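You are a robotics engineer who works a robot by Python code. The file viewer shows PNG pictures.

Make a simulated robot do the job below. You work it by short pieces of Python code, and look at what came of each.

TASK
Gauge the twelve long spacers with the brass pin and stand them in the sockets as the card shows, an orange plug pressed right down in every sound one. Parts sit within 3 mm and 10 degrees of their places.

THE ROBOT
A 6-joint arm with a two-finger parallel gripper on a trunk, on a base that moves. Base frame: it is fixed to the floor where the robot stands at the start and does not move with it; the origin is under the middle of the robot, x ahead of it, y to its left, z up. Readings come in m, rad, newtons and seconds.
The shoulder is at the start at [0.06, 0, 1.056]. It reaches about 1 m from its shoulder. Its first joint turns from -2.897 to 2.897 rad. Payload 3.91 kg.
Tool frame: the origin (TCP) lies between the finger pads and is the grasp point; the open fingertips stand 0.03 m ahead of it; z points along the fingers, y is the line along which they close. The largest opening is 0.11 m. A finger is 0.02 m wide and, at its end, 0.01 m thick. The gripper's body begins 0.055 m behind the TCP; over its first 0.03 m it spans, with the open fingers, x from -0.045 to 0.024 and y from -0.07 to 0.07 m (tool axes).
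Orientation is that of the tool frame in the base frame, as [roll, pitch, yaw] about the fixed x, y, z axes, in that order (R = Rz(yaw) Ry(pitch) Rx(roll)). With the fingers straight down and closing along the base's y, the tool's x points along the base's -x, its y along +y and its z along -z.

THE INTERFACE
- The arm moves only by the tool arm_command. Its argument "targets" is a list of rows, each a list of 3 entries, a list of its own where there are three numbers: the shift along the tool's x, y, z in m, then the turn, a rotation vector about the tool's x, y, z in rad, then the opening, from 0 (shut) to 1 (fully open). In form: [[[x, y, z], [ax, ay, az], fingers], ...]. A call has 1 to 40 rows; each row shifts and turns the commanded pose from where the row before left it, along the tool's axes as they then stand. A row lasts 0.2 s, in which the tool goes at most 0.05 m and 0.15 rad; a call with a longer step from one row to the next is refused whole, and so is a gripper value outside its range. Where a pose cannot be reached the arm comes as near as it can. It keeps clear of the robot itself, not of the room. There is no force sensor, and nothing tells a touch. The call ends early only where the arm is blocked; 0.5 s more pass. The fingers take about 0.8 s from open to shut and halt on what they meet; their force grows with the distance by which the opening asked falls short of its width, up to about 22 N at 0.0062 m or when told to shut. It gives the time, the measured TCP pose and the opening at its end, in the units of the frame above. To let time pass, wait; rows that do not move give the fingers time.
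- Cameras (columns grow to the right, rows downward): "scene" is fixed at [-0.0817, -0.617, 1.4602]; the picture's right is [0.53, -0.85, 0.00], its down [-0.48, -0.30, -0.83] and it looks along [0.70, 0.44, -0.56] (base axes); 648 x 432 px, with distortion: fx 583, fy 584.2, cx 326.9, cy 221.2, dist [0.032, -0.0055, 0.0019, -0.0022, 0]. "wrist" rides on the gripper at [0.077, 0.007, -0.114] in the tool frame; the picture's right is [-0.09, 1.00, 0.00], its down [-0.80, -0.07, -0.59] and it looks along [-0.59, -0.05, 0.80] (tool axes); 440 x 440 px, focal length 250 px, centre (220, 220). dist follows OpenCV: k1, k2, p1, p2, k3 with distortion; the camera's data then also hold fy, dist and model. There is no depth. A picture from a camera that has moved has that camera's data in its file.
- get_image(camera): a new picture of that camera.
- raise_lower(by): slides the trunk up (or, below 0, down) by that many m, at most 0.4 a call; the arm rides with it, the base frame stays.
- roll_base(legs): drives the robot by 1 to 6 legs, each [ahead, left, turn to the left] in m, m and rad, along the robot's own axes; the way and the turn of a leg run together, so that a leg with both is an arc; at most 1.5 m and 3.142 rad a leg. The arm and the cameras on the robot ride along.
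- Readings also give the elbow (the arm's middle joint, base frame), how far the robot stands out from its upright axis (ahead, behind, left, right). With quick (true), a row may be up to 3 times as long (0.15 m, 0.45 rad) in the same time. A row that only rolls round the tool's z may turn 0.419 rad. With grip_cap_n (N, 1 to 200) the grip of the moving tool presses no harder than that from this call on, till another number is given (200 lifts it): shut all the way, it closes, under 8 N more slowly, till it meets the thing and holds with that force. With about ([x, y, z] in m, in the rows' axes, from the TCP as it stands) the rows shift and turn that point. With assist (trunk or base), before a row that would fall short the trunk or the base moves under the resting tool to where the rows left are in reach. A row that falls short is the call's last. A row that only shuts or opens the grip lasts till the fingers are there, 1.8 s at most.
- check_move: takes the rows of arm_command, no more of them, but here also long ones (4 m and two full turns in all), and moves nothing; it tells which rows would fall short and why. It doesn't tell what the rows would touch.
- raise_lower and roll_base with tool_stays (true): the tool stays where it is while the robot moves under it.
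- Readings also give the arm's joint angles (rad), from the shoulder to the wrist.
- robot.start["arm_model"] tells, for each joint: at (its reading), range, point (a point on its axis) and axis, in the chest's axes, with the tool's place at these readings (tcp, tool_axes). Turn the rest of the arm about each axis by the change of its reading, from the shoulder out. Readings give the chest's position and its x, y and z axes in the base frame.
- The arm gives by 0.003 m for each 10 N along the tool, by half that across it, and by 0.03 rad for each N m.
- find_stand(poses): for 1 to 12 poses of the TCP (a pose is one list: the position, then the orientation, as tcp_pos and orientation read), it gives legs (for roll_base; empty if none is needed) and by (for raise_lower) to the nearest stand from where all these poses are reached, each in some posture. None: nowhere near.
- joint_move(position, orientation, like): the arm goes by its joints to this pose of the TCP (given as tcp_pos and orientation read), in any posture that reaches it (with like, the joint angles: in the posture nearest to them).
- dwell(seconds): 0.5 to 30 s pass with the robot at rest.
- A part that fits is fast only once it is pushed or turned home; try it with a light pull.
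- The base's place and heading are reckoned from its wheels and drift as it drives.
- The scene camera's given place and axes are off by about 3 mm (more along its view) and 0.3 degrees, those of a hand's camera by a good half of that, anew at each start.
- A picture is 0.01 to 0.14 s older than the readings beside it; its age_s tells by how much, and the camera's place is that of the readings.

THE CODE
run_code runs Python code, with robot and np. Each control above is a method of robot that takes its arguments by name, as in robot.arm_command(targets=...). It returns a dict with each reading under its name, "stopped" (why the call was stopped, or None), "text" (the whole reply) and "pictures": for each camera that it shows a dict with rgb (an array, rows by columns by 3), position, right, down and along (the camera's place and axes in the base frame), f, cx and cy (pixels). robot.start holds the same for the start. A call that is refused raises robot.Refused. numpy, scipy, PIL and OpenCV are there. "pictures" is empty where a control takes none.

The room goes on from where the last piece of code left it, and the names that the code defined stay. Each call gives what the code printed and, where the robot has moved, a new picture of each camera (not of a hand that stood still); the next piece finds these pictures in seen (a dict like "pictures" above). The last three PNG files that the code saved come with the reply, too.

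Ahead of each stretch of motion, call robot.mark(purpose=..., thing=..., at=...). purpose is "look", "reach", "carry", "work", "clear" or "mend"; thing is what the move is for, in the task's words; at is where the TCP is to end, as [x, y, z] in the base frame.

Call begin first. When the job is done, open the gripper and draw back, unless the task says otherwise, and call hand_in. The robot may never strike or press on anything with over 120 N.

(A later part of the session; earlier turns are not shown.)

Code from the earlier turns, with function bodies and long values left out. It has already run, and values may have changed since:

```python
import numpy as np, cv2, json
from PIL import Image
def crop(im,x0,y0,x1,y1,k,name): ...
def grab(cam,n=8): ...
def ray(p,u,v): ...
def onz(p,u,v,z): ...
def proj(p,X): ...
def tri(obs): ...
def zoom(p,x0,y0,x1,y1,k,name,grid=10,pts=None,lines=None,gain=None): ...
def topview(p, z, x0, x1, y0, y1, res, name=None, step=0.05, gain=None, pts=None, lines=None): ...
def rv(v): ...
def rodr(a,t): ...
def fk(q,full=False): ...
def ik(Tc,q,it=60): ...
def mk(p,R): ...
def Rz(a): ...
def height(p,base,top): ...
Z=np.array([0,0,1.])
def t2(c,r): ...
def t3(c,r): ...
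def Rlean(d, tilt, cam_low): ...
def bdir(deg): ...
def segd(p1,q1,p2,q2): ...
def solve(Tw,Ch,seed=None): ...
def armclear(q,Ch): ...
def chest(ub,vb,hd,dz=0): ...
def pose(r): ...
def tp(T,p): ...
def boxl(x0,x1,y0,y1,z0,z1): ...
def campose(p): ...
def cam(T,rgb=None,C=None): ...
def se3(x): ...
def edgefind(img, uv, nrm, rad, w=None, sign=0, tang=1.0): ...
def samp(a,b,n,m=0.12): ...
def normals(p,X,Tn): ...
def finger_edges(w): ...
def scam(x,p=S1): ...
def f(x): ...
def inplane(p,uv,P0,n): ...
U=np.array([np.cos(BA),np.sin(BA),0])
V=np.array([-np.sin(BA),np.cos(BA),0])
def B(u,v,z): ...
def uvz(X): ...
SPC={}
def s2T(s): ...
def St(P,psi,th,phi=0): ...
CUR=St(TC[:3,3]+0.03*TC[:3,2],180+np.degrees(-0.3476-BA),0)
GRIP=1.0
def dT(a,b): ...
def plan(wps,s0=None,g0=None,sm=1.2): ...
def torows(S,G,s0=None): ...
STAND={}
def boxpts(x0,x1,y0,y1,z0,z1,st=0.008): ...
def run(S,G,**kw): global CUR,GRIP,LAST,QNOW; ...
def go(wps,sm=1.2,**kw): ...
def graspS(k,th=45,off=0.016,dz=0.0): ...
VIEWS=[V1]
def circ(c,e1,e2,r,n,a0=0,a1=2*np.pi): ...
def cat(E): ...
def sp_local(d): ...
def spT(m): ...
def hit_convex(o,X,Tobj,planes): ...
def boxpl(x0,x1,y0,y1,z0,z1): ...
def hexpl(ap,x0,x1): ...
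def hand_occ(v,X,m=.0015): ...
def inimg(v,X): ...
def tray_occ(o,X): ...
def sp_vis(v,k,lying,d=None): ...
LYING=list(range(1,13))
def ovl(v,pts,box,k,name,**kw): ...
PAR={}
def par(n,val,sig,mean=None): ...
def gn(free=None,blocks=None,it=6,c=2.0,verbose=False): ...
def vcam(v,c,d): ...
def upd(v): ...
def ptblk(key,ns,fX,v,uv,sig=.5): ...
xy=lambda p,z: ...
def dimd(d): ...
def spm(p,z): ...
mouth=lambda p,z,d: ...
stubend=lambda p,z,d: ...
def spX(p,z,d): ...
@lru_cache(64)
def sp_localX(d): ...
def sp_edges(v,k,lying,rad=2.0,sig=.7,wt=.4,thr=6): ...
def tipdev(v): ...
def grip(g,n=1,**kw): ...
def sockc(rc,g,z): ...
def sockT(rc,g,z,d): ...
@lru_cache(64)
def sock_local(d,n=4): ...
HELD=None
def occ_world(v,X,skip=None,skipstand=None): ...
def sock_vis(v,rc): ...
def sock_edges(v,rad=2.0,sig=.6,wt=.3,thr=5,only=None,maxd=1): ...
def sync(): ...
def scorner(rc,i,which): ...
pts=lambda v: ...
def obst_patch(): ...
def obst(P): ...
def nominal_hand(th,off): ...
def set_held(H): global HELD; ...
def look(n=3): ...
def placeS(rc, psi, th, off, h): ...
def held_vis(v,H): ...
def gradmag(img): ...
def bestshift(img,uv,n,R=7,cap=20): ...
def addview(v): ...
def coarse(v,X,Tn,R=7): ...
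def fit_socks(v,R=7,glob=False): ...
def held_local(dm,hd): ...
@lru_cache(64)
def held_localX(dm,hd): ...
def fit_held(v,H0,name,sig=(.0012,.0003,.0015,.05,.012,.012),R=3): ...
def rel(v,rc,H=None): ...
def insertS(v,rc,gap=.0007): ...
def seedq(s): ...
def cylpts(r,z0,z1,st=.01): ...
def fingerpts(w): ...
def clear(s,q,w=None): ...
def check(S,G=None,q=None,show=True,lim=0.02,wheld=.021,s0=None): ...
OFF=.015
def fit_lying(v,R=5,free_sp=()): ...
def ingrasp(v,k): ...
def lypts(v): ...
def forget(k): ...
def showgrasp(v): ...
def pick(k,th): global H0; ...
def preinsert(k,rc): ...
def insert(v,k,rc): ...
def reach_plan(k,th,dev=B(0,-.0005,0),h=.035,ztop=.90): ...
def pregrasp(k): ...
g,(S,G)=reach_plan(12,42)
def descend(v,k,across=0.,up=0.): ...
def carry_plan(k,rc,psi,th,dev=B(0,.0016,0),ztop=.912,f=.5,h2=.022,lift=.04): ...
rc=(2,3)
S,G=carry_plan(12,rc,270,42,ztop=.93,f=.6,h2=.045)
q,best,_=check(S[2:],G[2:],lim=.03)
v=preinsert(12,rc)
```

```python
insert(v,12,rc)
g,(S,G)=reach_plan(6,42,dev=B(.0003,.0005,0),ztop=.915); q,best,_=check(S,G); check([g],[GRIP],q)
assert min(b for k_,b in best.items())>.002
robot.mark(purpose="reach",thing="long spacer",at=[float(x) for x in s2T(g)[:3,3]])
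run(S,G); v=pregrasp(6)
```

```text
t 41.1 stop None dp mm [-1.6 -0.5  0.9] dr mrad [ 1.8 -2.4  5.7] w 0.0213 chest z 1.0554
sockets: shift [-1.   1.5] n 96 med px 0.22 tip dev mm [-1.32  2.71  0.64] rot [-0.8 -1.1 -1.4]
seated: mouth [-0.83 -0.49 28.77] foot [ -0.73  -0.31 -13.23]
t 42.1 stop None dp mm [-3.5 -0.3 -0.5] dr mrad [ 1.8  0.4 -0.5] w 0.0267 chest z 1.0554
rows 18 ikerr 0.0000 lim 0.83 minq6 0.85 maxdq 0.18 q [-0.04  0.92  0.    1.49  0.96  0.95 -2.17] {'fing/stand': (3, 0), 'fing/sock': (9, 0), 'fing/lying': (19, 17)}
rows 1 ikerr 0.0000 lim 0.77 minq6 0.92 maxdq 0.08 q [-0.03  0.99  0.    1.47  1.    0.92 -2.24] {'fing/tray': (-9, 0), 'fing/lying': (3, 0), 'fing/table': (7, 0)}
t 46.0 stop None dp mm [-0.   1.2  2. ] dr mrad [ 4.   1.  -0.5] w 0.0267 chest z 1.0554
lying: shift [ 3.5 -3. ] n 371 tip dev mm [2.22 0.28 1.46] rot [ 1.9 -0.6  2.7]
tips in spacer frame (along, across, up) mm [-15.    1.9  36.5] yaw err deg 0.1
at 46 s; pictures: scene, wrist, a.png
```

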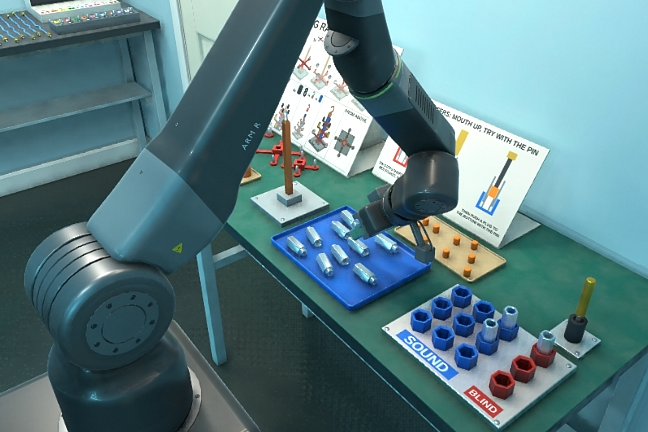

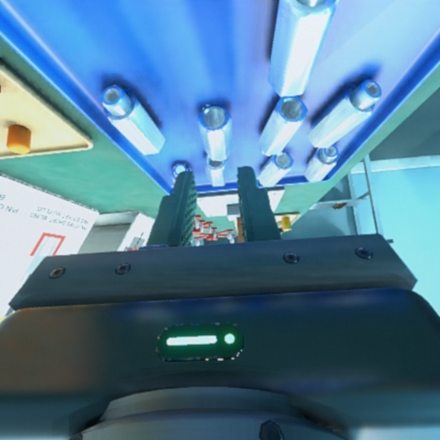

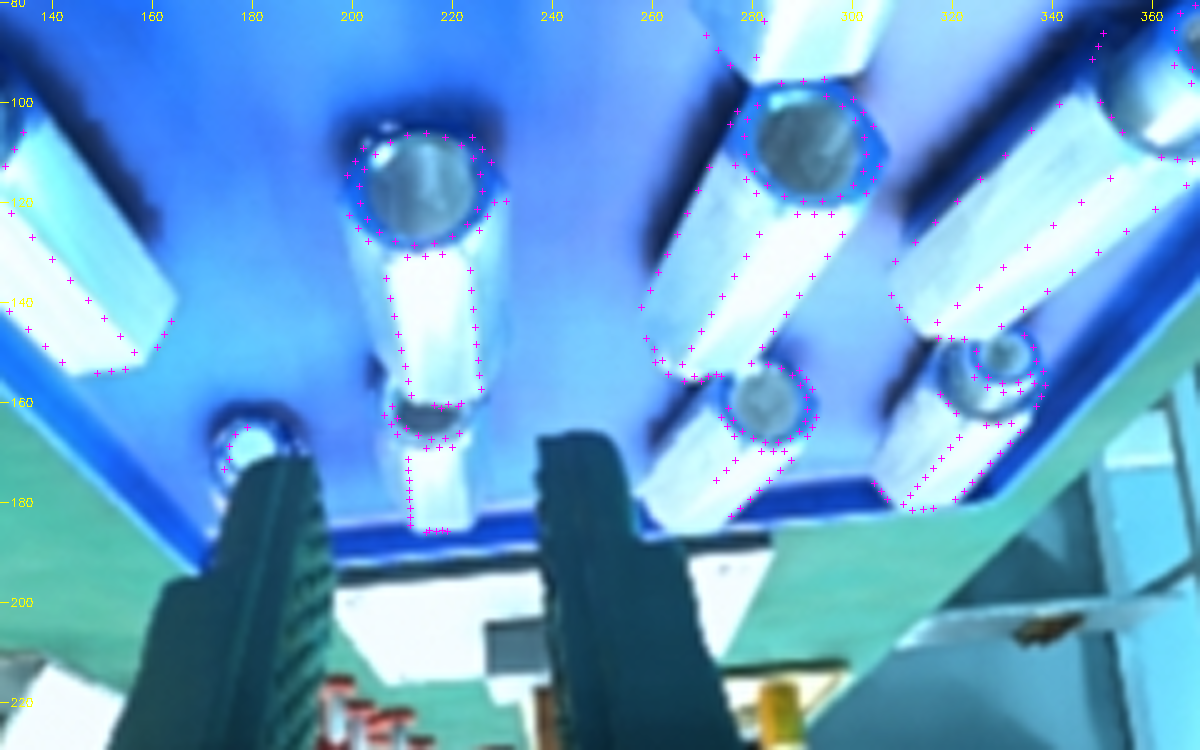

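```python
w=descend(v,6,across=.0004,up=.0003)
```

```text
t 47.6 stop None dp mm [-2.4  1.2 -1.1] dr mrad [ 4.   1.  -0.5] w 0.0267 chest z 1.0554
lying: shift [-2.5  3.5] n 293 tip dev mm [ 0.67  0.93 -0.81] rot [-2.   1.8  0.9]
tips in spacer frame (along, across, up) mm [-15.9  -1.2  -2. ] yaw err deg 0.2
at 48 s; pictures: scene, wrist, a.png, b.png
```

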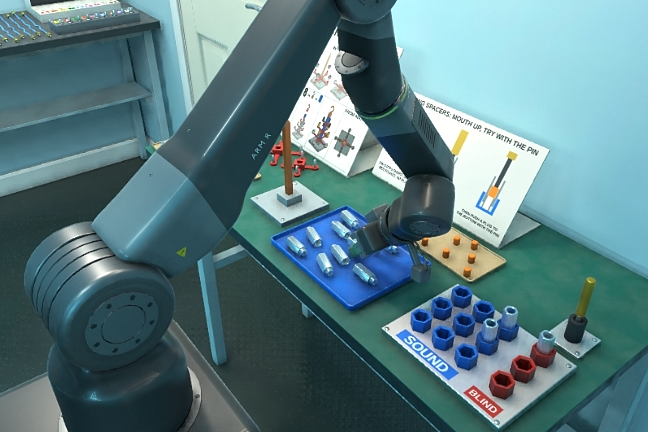

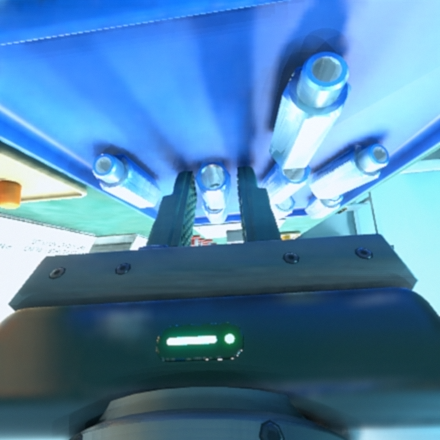

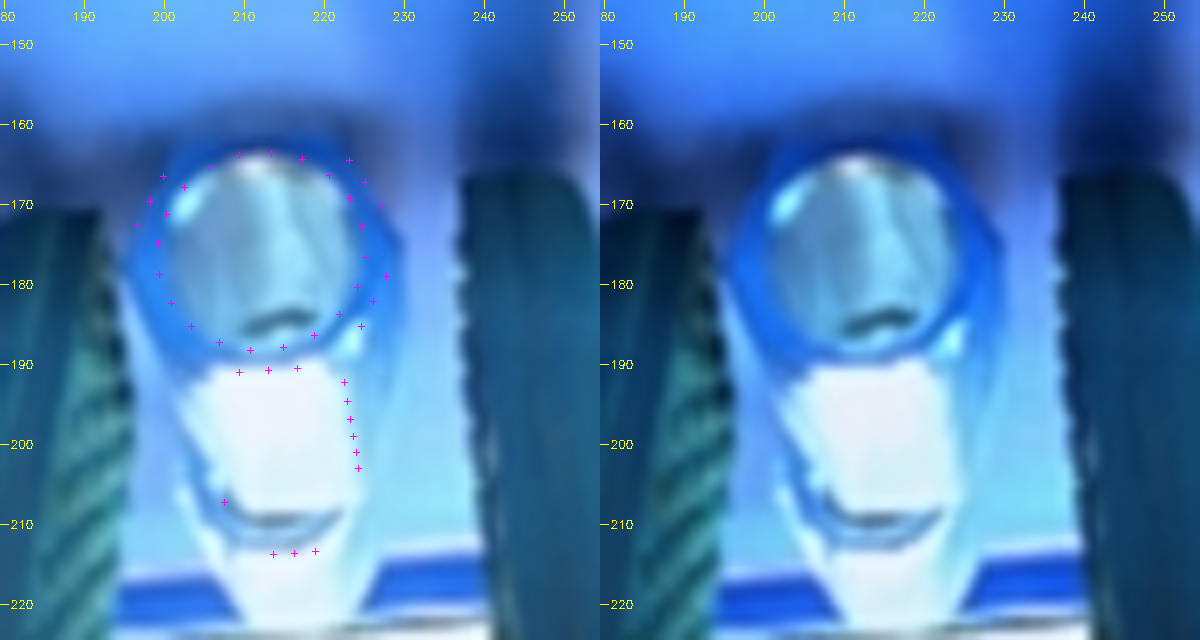

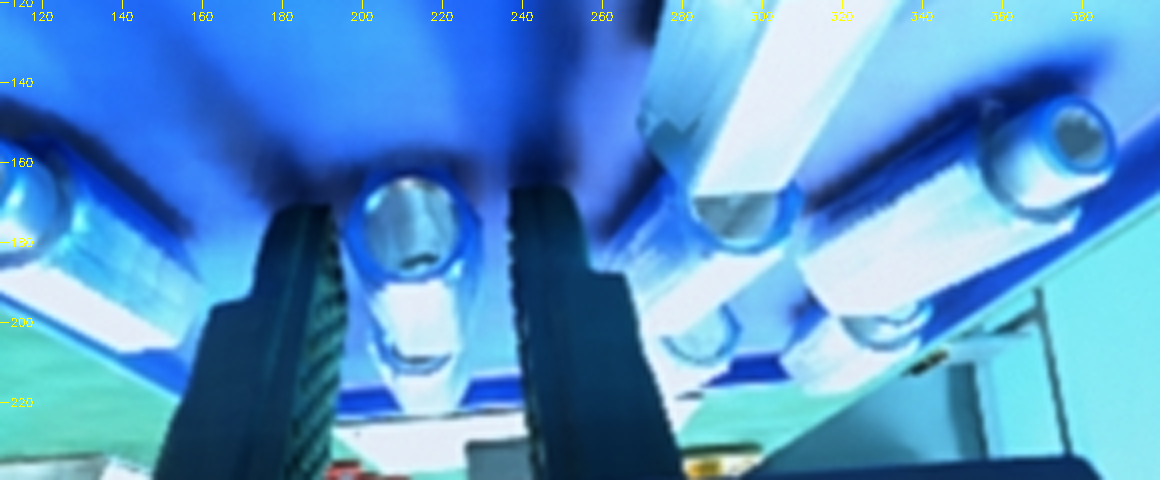

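```python
def preinsert(k,rc):
    v=look(); nm='h%d_%d'%(k,len(VIEWS)); Hf=fit_held(v,H0,nm,R=5); set_held(Hf(PAR[nm])); v['held']=HELD; fit_socks(v)
    m,b,ax,yaw=rel(v,rc); print('mouth',m.round(2),'hex foot',b.round(2),'axis',ax.round(4),'yaw %.1f'%yaw)
    a=zoom(v,180,135,255,220,8,None,pts=np.vstack([v['heldpts'],pts(v)]));b=zoom(v,180,135,255,220,8,None); Image.fromarray(np.hstack([a,b])).save('a.png'); return v
pick(6,42); rc=(2,1)
S,G=carry_plan(6,rc,270,42,dev=B(-.0003,.0022+.002,0)); q,best,_=check(S[2:],G[2:]); check([placeS(rc,270,42,OFF,-.022)],[0],q)
assert best['held/stand']>.015
robot.mark(purpose="carry",thing="long spacer to a blue socket",at=[float(x) for x in s2T(placeS(rc,270,42,OFF,-.022))[:3,3]])
run(S,G); v=preinsert(6,rc)
```

```text
t 48.4 stop None dp mm [-2.1  0.3 -0.2] dr mrad [ 2.   0.4 -2.1] w 0.0212 chest z 1.0554
rows 17 ikerr 0.0000 lim 0.75 minq6 0.86 maxdq 0.17 q [-0.17  0.98  0.    1.61 -1.02  1.04 -0.64] {'held/sock': (7, 16)}
rows 1 ikerr 0.0000 lim 0.97 minq6 1.01 maxdq 0.06 q [-0.17  1.04  0.    1.61 -1.04  1.01 -0.58] {'held/sock': (-17, 0), 'held/plate': (1, 0), 'fing/sock': (5, 0), 'held/table': (11, 0)}
t 52.5 stop None dp mm [-1.2 -0.3 -0.5] dr mrad [3.7 5.8 2.6] w 0.0212 chest z 1.0554
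held: n 47 med px 0.27 mm [0.11 0.11 2.08] deg [-1.67  0.07 -0.44] sd [ 0.9  0.1  0.3 25.1  7.5  8.7]
sockets: shift [-1. -2.] n 224 med px 0.14 tip dev mm [-0.57  1.94  0.  ] rot [ 0.1 -1.3 -1.7]
mouth [-0.23 -0.21 58.12] hex foot [ 0.04 -0.11 16.12] axis [-0.0065 -0.0024  1.    ] yaw 88.4
at 53 s; pictures: scene, wrist, a.png
```

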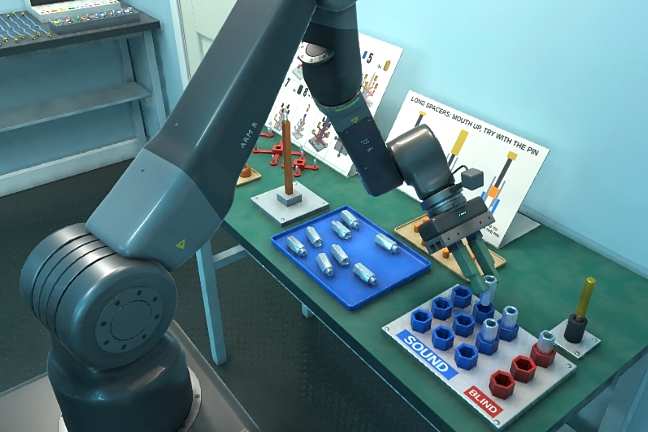

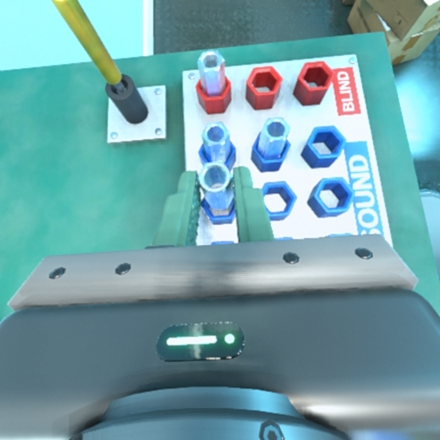

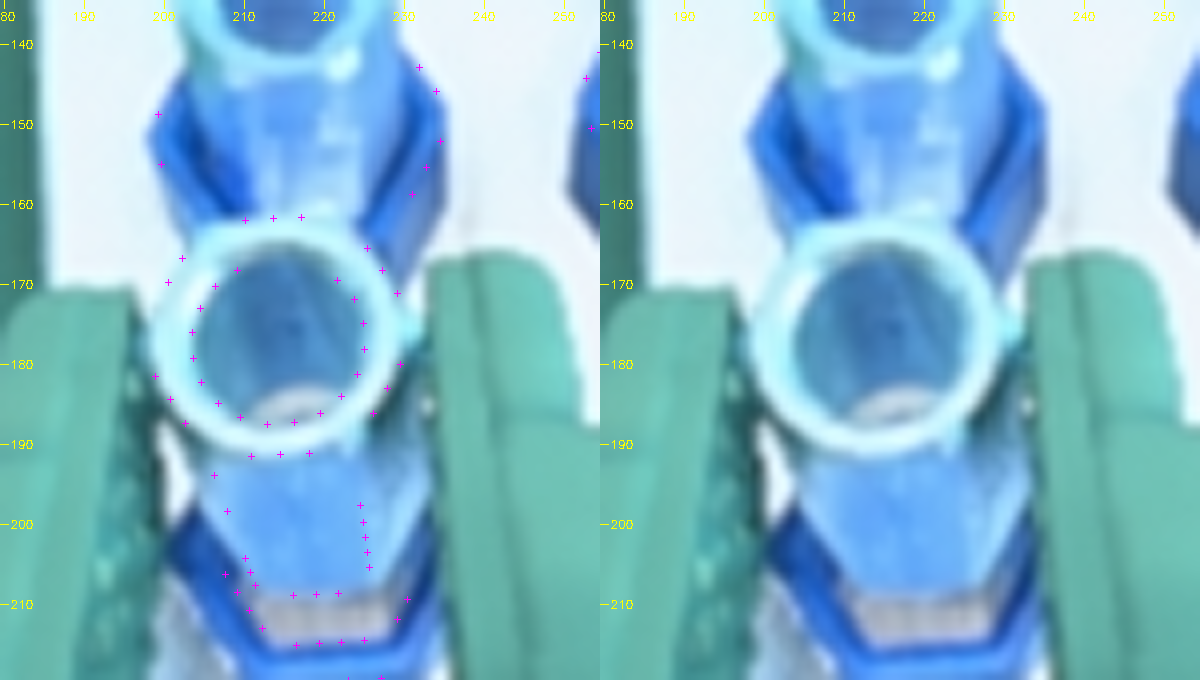

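```python
def insertS(v,rc,gap=0):
    m,b,ax,yaw=rel(v,rc); e=(m*0.35+b*0.65)*1e-3
    s1=CUR.copy(); s1[:3]-=e[0]*U+e[1]*V; s1[2]-=max(0,m[2]*1e-3-.05-.002)
    s2=s1.copy(); s2[2]=CUR[2]-(m[2]*1e-3-0.7*tipdev(v)[2]+.0002-.0279)
    return s1,s2
DEVR=B(.0003,.0007,-.0003)
def descend(v,k,across=0.,up=0.,sys=None,wv=.3):
    sys=DEVR if sys is None else sys
    Ts=spT(SPC[k]); want=tp(Ts,[-OFF-.0003,across,up])[0]
    g=CUR.copy(); g[:3]=want-(wv*tipdev(v)+(1-wv)*sys); dpsi=(SPC[k][3]-CUR[3]+180)%360-180
    if abs(dpsi)>.7: g[3]+=dpsi
    m=g.copy(); m[2]+=.02
    go([(m,.22),(g,.2)],sm=.8)
    w=look(2); PAR[w['id']]=PAR[v['id']].copy(); upd(w); fit_lying(w); ingrasp(w,k); showgrasp(w); return w
insert(v,6,rc)
g,(S,G)=reach_plan(7,42,dev=DEVR,ztop=.90); q,best,_=check(S,G); check([g],[GRIP],q)
assert min(b for k_,b in best.items())>.002
robot.mark(purpose="reach",thing="long spacer",at=[float(x) for x in s2T(g)[:3,3]])
run(S,G); v=pregrasp(7)
```

```text
t 53.9 stop None dp mm [-0.8 -0.6  1. ] dr mrad [1.7 5.1 0.4] w 0.0212 chest z 1.0568
sockets: shift [0. 0.] n 246 med px 0.18 tip dev mm [-0.57  2.05  0.53] rot [-1.  -1.6 -1.5]
seated: mouth [-0.17  0.04 28.23] foot [  0.08   0.16 -13.77]
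t 54.9 stop None dp mm [-1.   1.  -1.2] dr mrad [5.8 3.1 0.6] w 0.0273 chest z 1.0567
rows 18 ikerr 0.0000 lim 0.75 minq6 0.76 maxdq 0.19 q [-0.03  0.85  0.    1.68  1.14  0.8  -2.25] {'fing/stand': (3, 0), 'fing/sock': (8, 0), 'fing/lying': (19, 17)}
rows 1 ikerr 0.0000 lim 0.66 minq6 0.78 maxdq 0.10 q [-0.02  0.93  0.    1.67  1.2   0.78 -2.34] {'fing/tray': (-9, 0), 'fing/lying': (1, 0), 'fing/table': (7, 0)}
t 58.8 stop None dp mm [-3.2  0.2  0.9] dr mrad [ 0.1  0.4 -1.9] w 0.0273 chest z 1.0567
lying: shift [ 0. -3.] n 331 tip dev mm [-0.   -0.46  2.43] rot [-4.9 -0.  -1.9]
tips in spacer frame (along, across, up) mm [-13.8  -0.1  37.7] yaw err deg 0.3
at 59 s; pictures: scene, wrist, a.png
```

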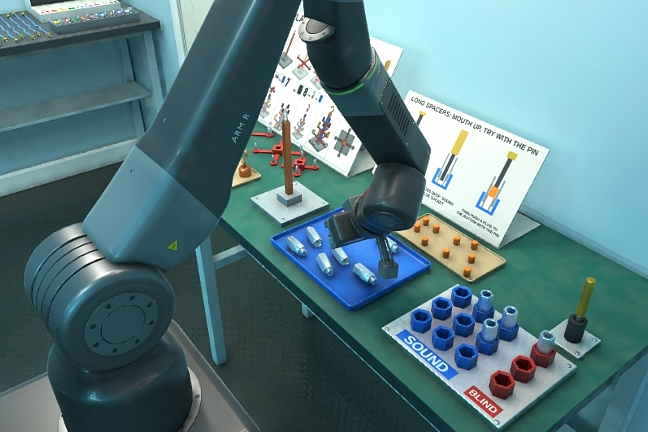

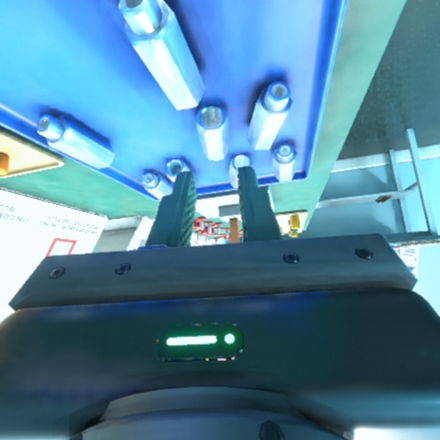

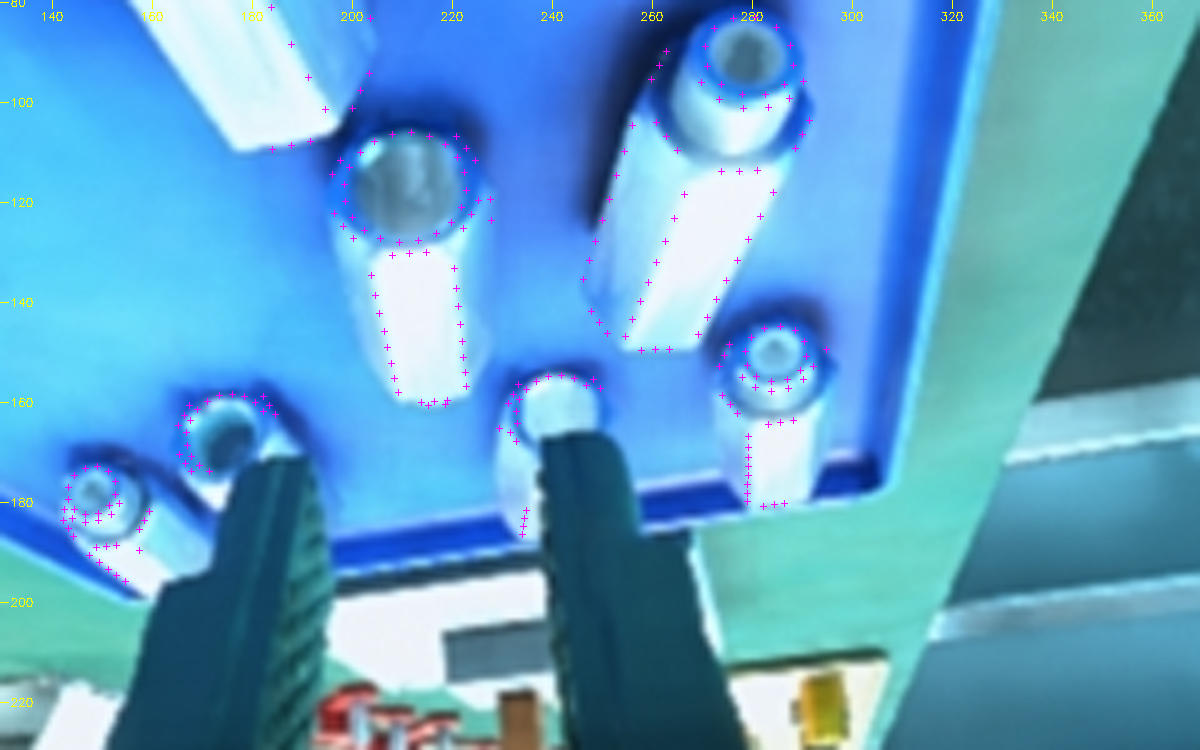

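```python
w=descend(v,7,across=.001,wv=.4)
```

```text
t 60.2 stop None dp mm [-2.6  0.6  0.7] dr mrad [ 0.1  0.4 -1.9] w 0.0273 chest z 1.0567
lying: shift [-1.5  3.5] n 224 tip dev mm [-0.84 -0.57  0.29] rot [-3.4  6.9 -1.7]
tips in spacer frame (along, across, up) mm [-14.4   0.2  -0.5] yaw err deg 0.3
at 60 s; pictures: scene, wrist, a.png, b.png
```

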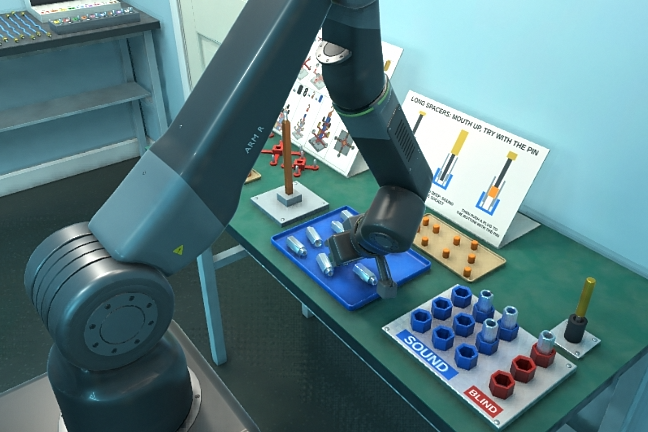

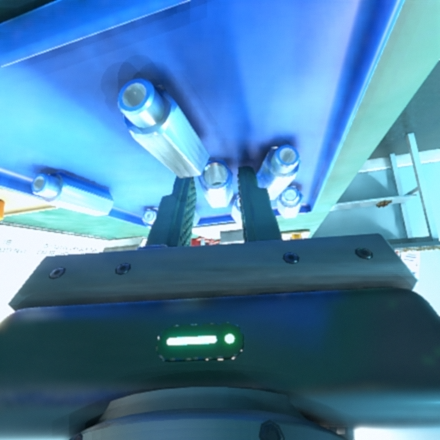

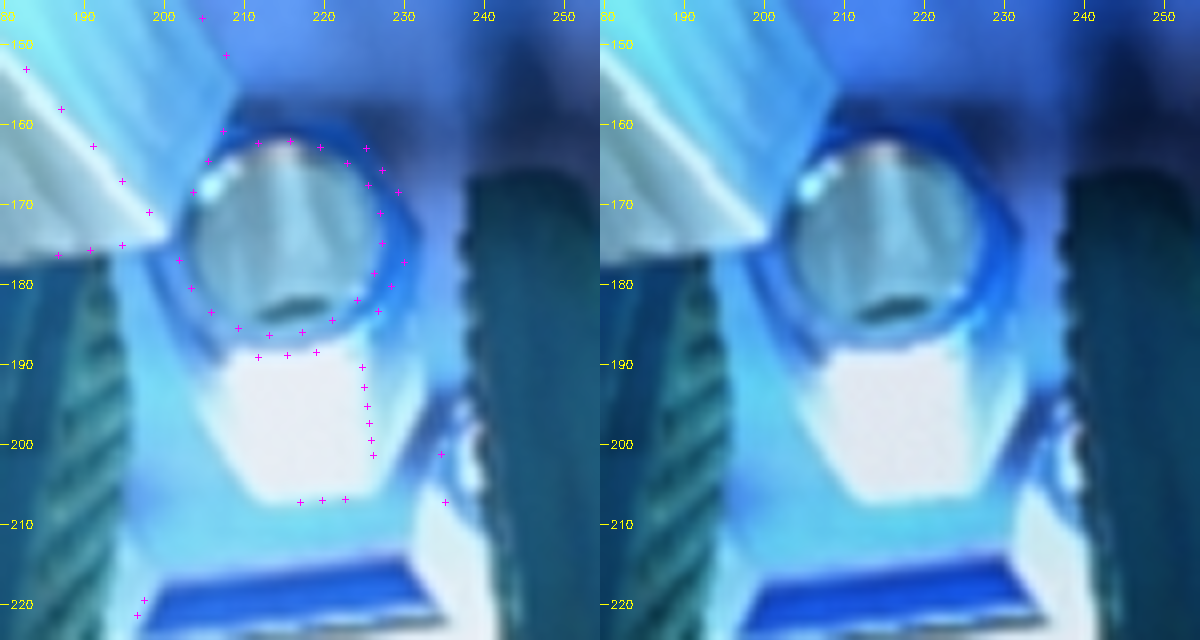

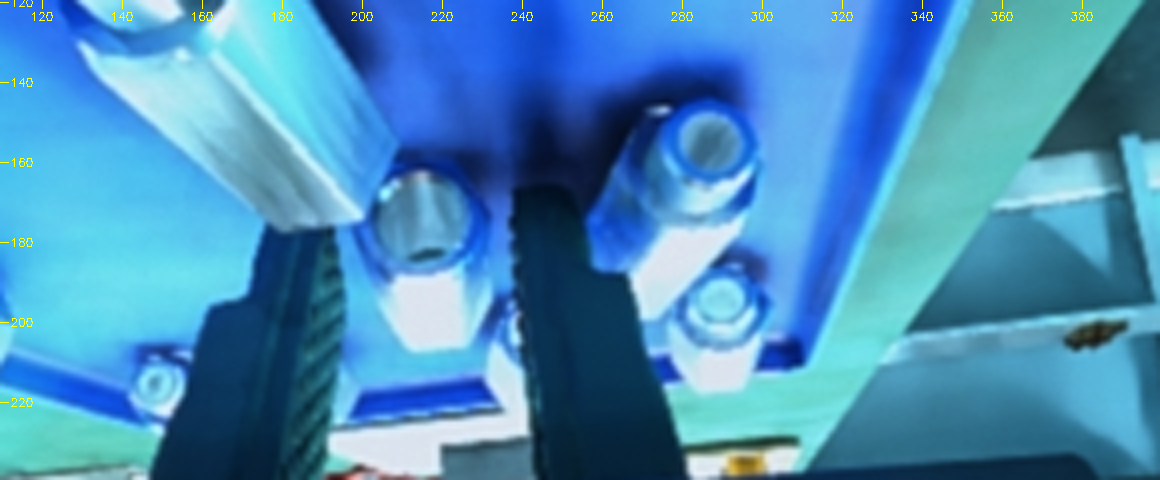

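```python
pick(7,42); rc=(1,1)
S,G=carry_plan(7,rc,270,42,dev=B(-.0003,.0022+.0005,0)); q,best,_=check(S[2:],G[2:]); check([placeS(rc,270,42,OFF,-.022)],[0],q)
assert best['held/stand']>.015
robot.mark(purpose="carry",thing="long spacer to a blue socket",at=[float(x) for x in s2T(placeS(rc,270,42,OFF,-.022))[:3,3]])
run(S,G); v=preinsert(7,rc)
```

```text
t 61.0 stop None dp mm [-3.4 -0.   2.4] dr mrad [ 0.4  1.9 -0.5] w 0.021 chest z 1.0567
rows 18 ikerr 0.0000 lim 0.66 minq6 0.74 maxdq 0.20 q [-0.18  0.93  0.    1.77 -1.06  0.99 -0.53] {'held/sock': (7, 17), 'fing/stand': (17, 17), 'fing/lying': (20, 0)}
rows 1 ikerr 0.0000 lim 0.89 minq6 0.97 maxdq 0.07 q [-0.18  0.99  0.    1.76 -1.1   0.97 -0.47] {'held/sock': (-17, 0), 'held/plate': (1, 0), 'fing/sock': (5, 0), 'held/table': (11, 0), 'fing/stand': (15, 0)}
t 65.3 stop None dp mm [-3.2 -0.7 -1.1] dr mrad [ 2.8 -1.1 -0.8] w 0.021 chest z 1.0567
held: n 51 med px 0.26 mm [-0.17  0.02  0.74] deg [-1.42  0.76 -0.22] sd [ 0.9  0.1  0.3 24.1  7.8  8.5]
sockets: shift [-1. -1.] n 191 med px 0.15 tip dev mm [-1.2   0.92 -0.16] rot [-1.3 -1.   2.1]
mouth [-0.93 -1.2  57.66] hex foot [-0.74 -0.6  15.67] axis [-0.0047 -0.0142  0.9999] yaw 88.4
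at 65 s; pictures: scene, wrist, a.png
```

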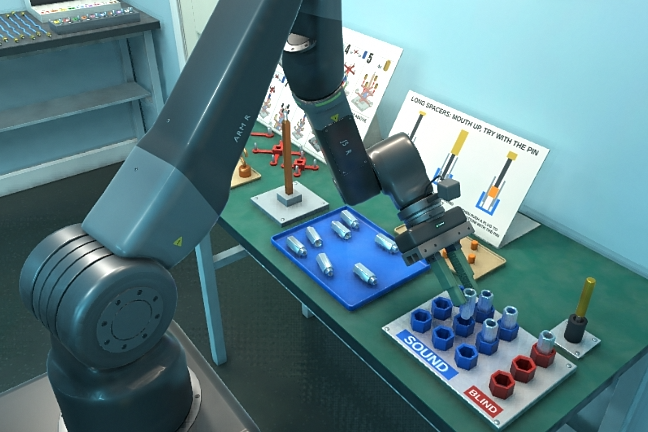

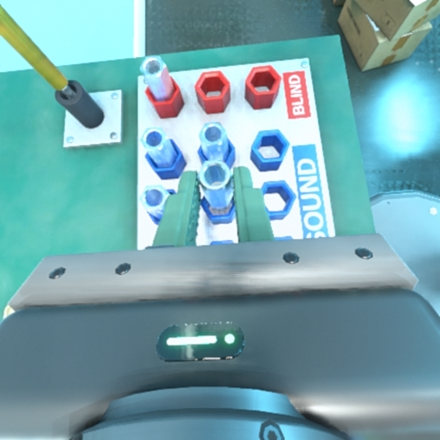

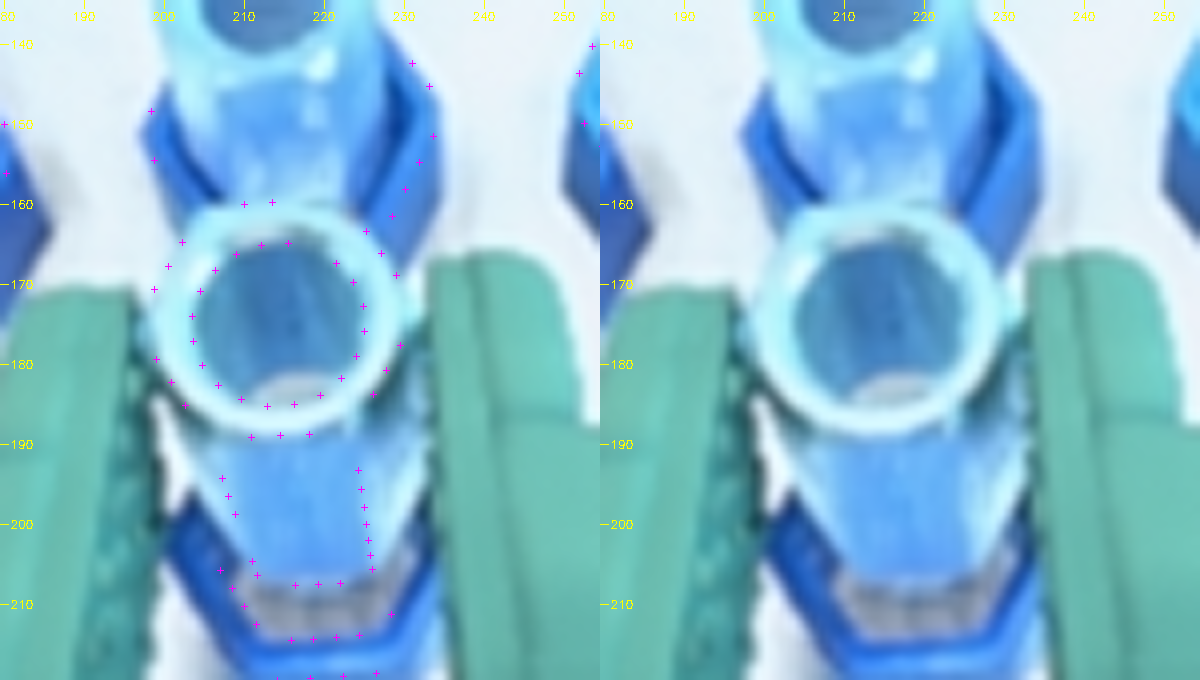

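```python
insert(v,7,rc)
g,(S,G)=reach_plan(2,42,dev=DEVR,ztop=.905); q,best,_=check(S,G,lim=.03); check([g],[GRIP],q)
assert min(b for k_,b in best.items())>.002
robot.mark(purpose="reach",thing="long spacer",at=[float(x) for x in s2T(g)[:3,3]])
run(S,G); v=pregrasp(2)
```

```text
t 66.8 stop None dp mm [-1.7  0.1  0.9] dr mrad [ 2.8 -1.1 -0.8] w 0.021 chest z 1.0567
sockets: shift [0.5 1.5] n 208 med px 0.17 tip dev mm [-0.71  1.31  1.3 ] rot [-0.8 -1.   3.2]
seated: mouth [ 0.35 -0.   29.05] foot [  0.59   0.59 -12.94]
t 67.6 stop None dp mm [-1.8 -0.6  0.2] dr mrad [ 2.8  0.4 -0.5] w 0.027 chest z 1.0567
rows 18 ikerr 0.0000 lim 0.88 minq6 0.80 maxdq 0.17 q [-0.15  0.91  0.    1.5   1.06  0.82 -2.08] {'fing/stand': (2, 0), 'fing/sock': (8, 0), 'fing/lying': (19, 17), 'fing/tray': (26, 17)}
rows 1 ikerr 0.0000 lim 0.85 minq6 0.80 maxdq 0.08 q [-0.15  0.98  0.    1.49  1.11  0.8  -2.16] {'fing/tray': (-9, 0), 'fing/lying': (0, 0), 'fing/table': (7, 0)}
Traceback (most recent call last):
  File "code46", line 4, in <module>
    assert min(b for k_,b in best.items())>.002
           ^^^^^^^^^^^^^^^^^^^^^^^^^^^^^^^^^^^^
AssertionError
at 68 s; pictures: scene, wrist
```

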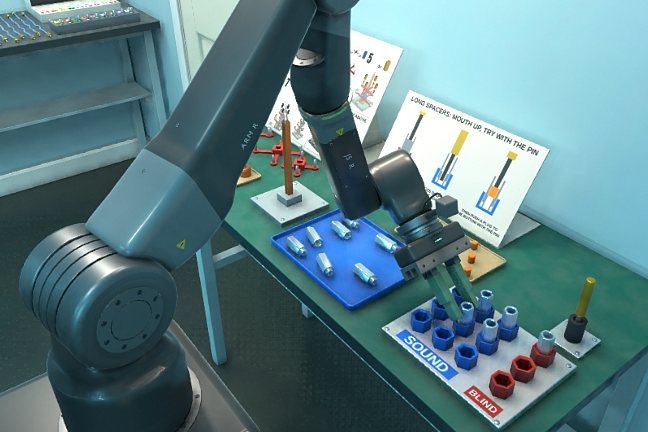

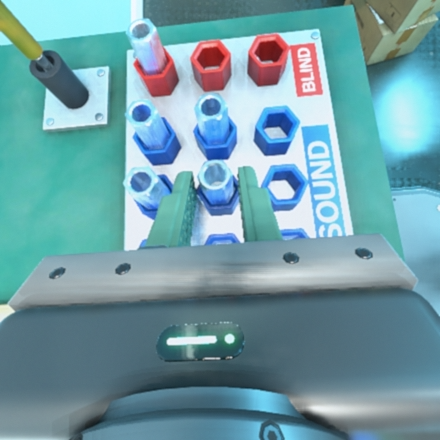

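```python
robot.mark(purpose="reach",thing="long spacer",at=[float(x) for x in s2T(g)[:3,3]])
run(S,G); v=pregrasp(2)
def sidegap(k,g,w):
    P=tp(s2T(g),fingerpts(w)); out={}
    for j in LYING:
        if j==k: continue
        Q=tp(np.linalg.inv(spT(SPC[j])),P); dh=np.max([Q@np.array(n)-c for n,c in hexpl(.009,-.0425,0)],0); ds=np.max([np.hypot(Q[:,1],Q[:,2])-.0065,Q[:,0]+.042,-.05-Q[:,0]],0)
        d=np.minimum(dh,ds).min()
        if d<.01: out[j]=round(d*1e3,1)
    return out
print(sidegap(2,graspS(2,42,OFF),.027))
```

```text
t 71.6 stop None dp mm [ 0.   2.1 -1.5] dr mrad [ 2.1  0.9 -0.6] w 0.027 chest z 1.0567
lying: shift [ 0.5 -1.5] n 252 tip dev mm [0.49 1.31 0.08] rot [2.7 1.5 1.1]
tips in spacer frame (along, across, up) mm [-15.4  -0.   35.4] yaw err deg -0.8
{1: np.float64(3.0)}
at 72 s; pictures: scene, wrist, a.png
```

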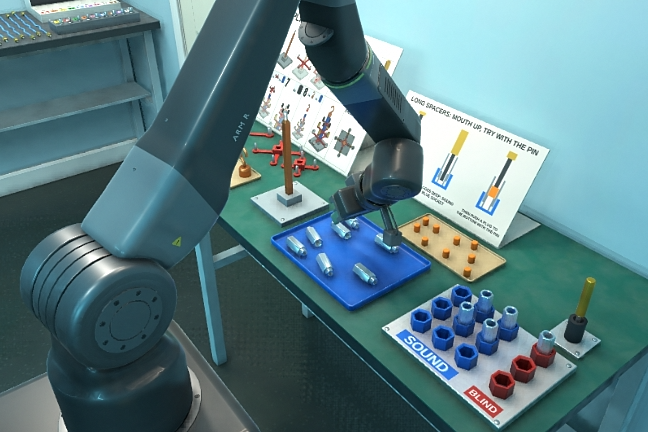

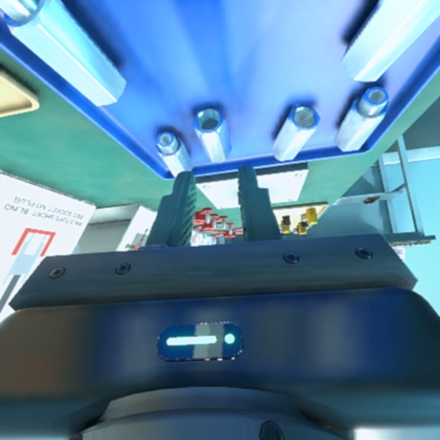

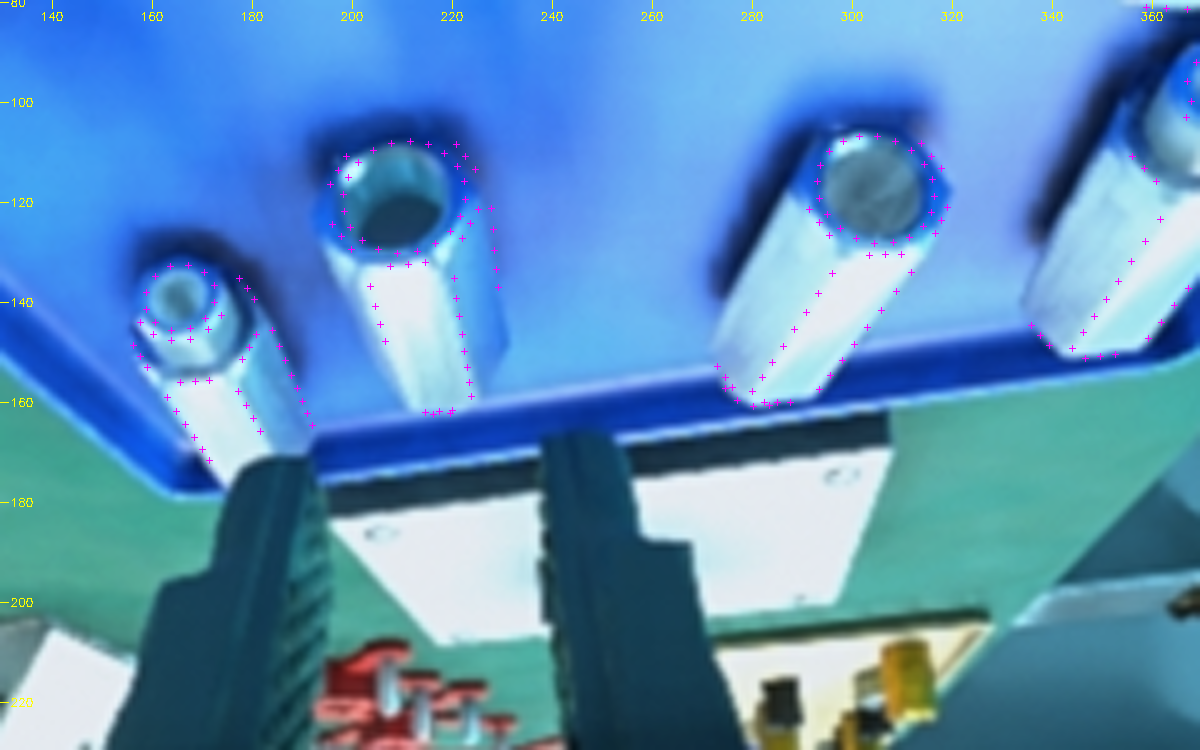

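```python
def refit(v,k,mouth_uv=None,end_uv=None):
    forget(k); n='sp%d'%k
    if mouth_uv is not None:
        m=onz(v,*mouth_uv,PAR['zsp'][0]); e=onz(v,*end_uv,PAR['zsp'][0]+.009); a=m-e; PAR[n]=np.array([m[0],m[1],np.degrees(np.arctan2(a@V,a@U))%360])
    par(n,PAR[n],[.005,.005,6]); sync()
    for rad in (2.5,2,1.5,1.5): sp_edges(v,k,LYING,rad); gn([n],it=4); sync()
    print('refit',k,uvz(SPC[k][:3]),SPC[k][3].round(1))
print(uvz(SPC[2][:3]),SPC[2][3]); refit(v,2,(208.7,119.2),(218.5,162)); refit(v,3); refit(v,1)
zoom(v,130,80,370,230,5,'c.png',grid=20,pts=lypts(v),gain=1.3)
print(sidegap(2,graspS(2,42,OFF),.027))
w=descend(v,2,wv=.4)
```

```text
[0.7159 0.0906 0.8124] 263.0542056629812
refit 2 [0.7176 0.0906 0.8124] 267.2
refit 3 [0.6578 0.1061 0.8124] 254.0
refit 1 [0.7577 0.1536 0.8124] 82.7
{1: np.float64(3.1)}
t 73.5 stop None dp mm [-0.5  2.3  0.4] dr mrad [-1.7  6.5  3.2] w 0.027 chest z 1.0567
lying: shift [1.  0.5] n 227 tip dev mm [0.59 0.59 0.03] rot [-1.6  0.3  2.3]
tips in spacer frame (along, across, up) mm [-15.    0.4   0.2] yaw err deg 0.0
at 73 s; pictures: scene, wrist, c.png, a.png, b.png
```

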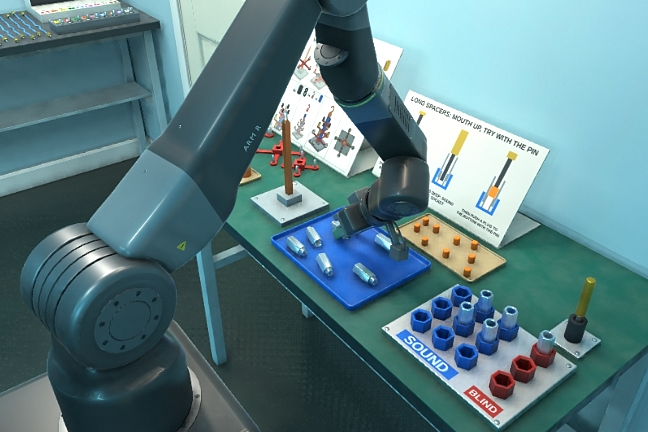

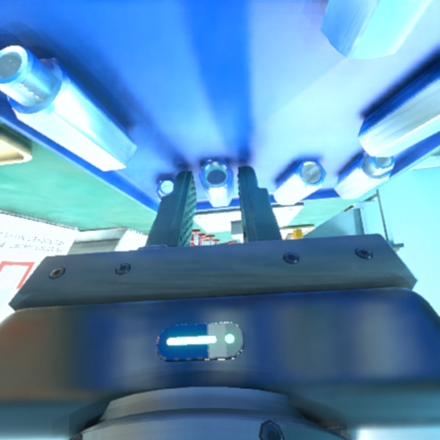

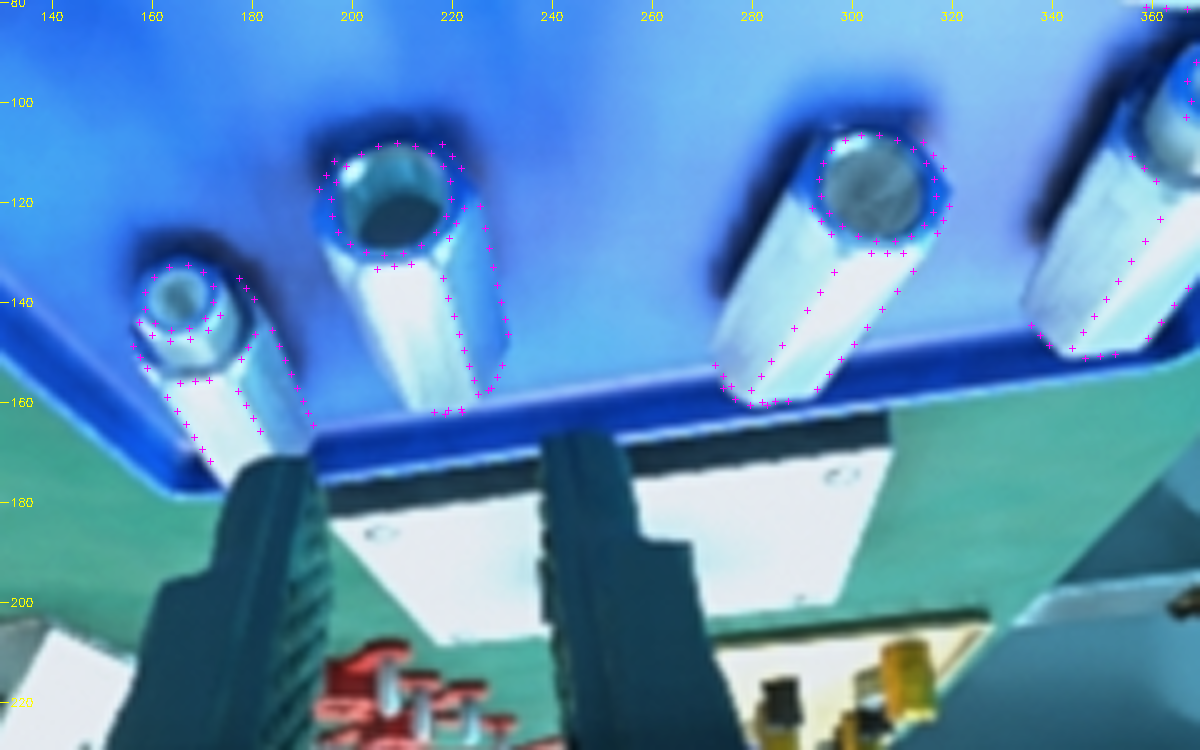

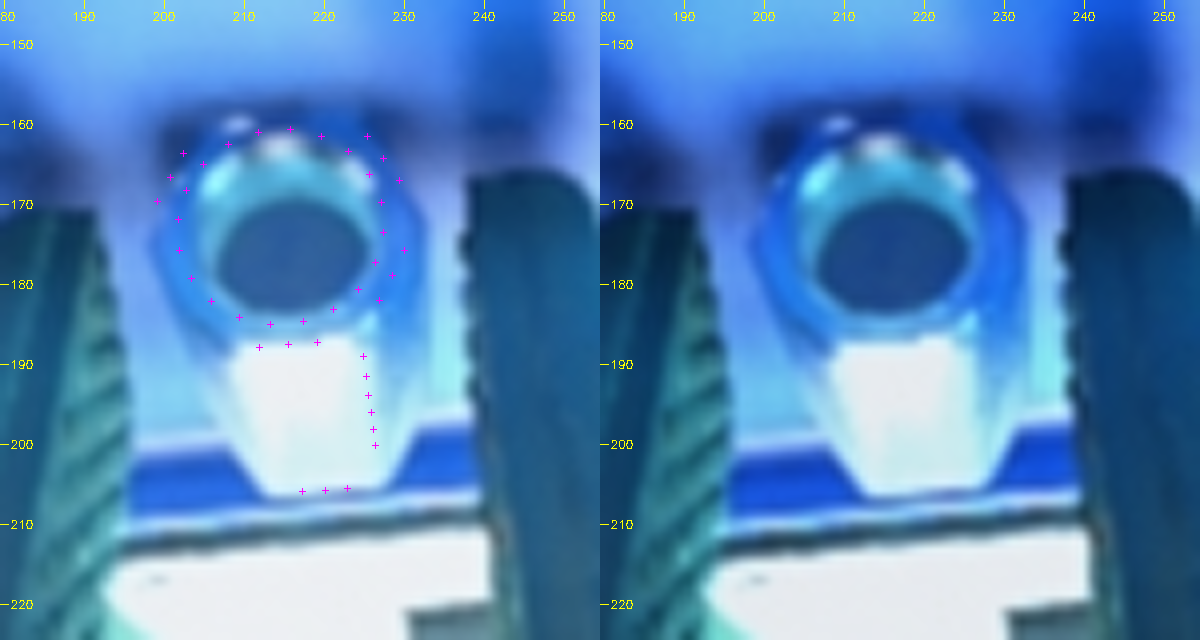

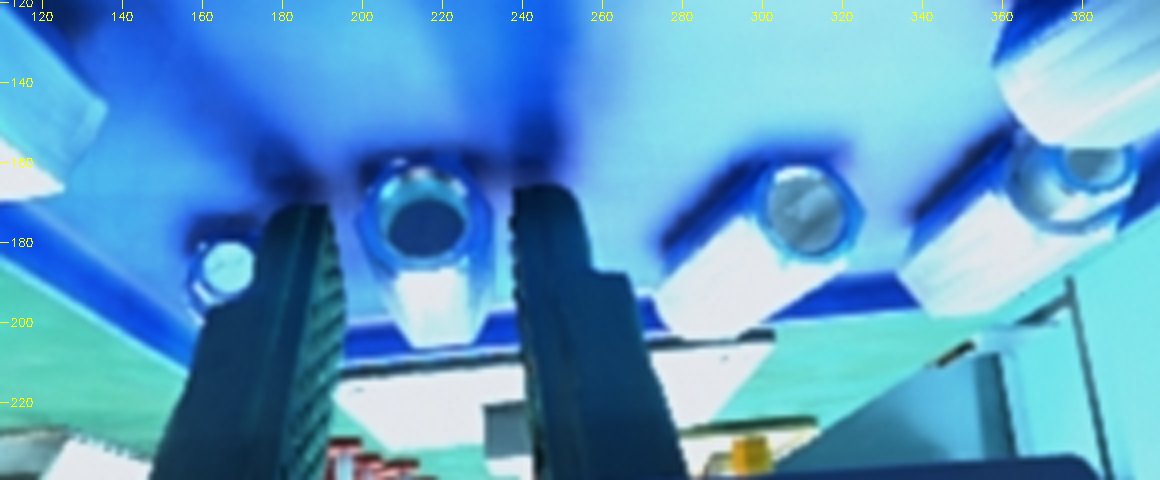

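```python
rc=(1,3)
fin=placeS(rc,270,42,OFF,-.022); check([fin],[.2],seedq(fin),lim=.03)
pick(2,42)
S,G=carry_plan(2,rc,270,42,dev=B(-.0006,.0024,0),ztop=.935,f=.55,h2=.045); q,best,_=check(S[2:],G[2:],lim=.03)
assert best['held/stand']>.015
robot.mark(purpose="carry",thing="long spacer to a red socket",at=[float(x) for x in s2T(fin)[:3,3]])
run(S,G); v=preinsert(2,rc)
```

```text
rows 1 ikerr 0.0000 lim 0.88 minq6 0.87 maxdq 0.00 q [ 0.08  0.99  0.    1.78 -1.32  0.87 -0.49] {'fing/sock': (5, 0), 'back/stand': (10, 0), 'fing/stand': (14, 0), 'body/stand': (24, 0), 'fing/plate': (29, 0)}
t 74.2 stop None dp mm [0.  0.9 1.8] dr mrad [-1.7  6.5  1.2] w 0.0216 chest z 1.0567
rows 19 ikerr 0.0000 lim 0.85 minq6 0.85 maxdq 0.18 q [ 0.08  0.93  0.    1.78 -1.27  0.89 -0.57] {'held/sock': (7, 18), 'fing/stand': (17, 18), 'held/lying': (24, 0), 'fing/lying': (25, 0), 'held/tray': (26, 0), 'held/stand': (26, 17), 'fing/tray': (28, 0)}
t 78.9 stop None dp mm [-1.8  0.3 -1.3] dr mrad [1.7 3.8 1.8] w 0.0216 chest z 1.0558
held: n 47 med px 0.34 mm [-0.57 -0.05  0.53] deg [-0.04  0.15 -0.29] sd [ 0.9  0.1  0.4 24.1  8.9  8.8]
sockets: shift [-1.5 -3.5] n 44 med px 0.14 tip dev mm [-0.88  2.25 -0.99] rot [-1.  -1.9  0.8]
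mouth [-0.38  0.32 56.45] hex foot [-0.17  0.52 14.45] axis [-0.005  -0.0046  1.    ] yaw 89.9
at 79 s; pictures: scene, wrist, a.png
```

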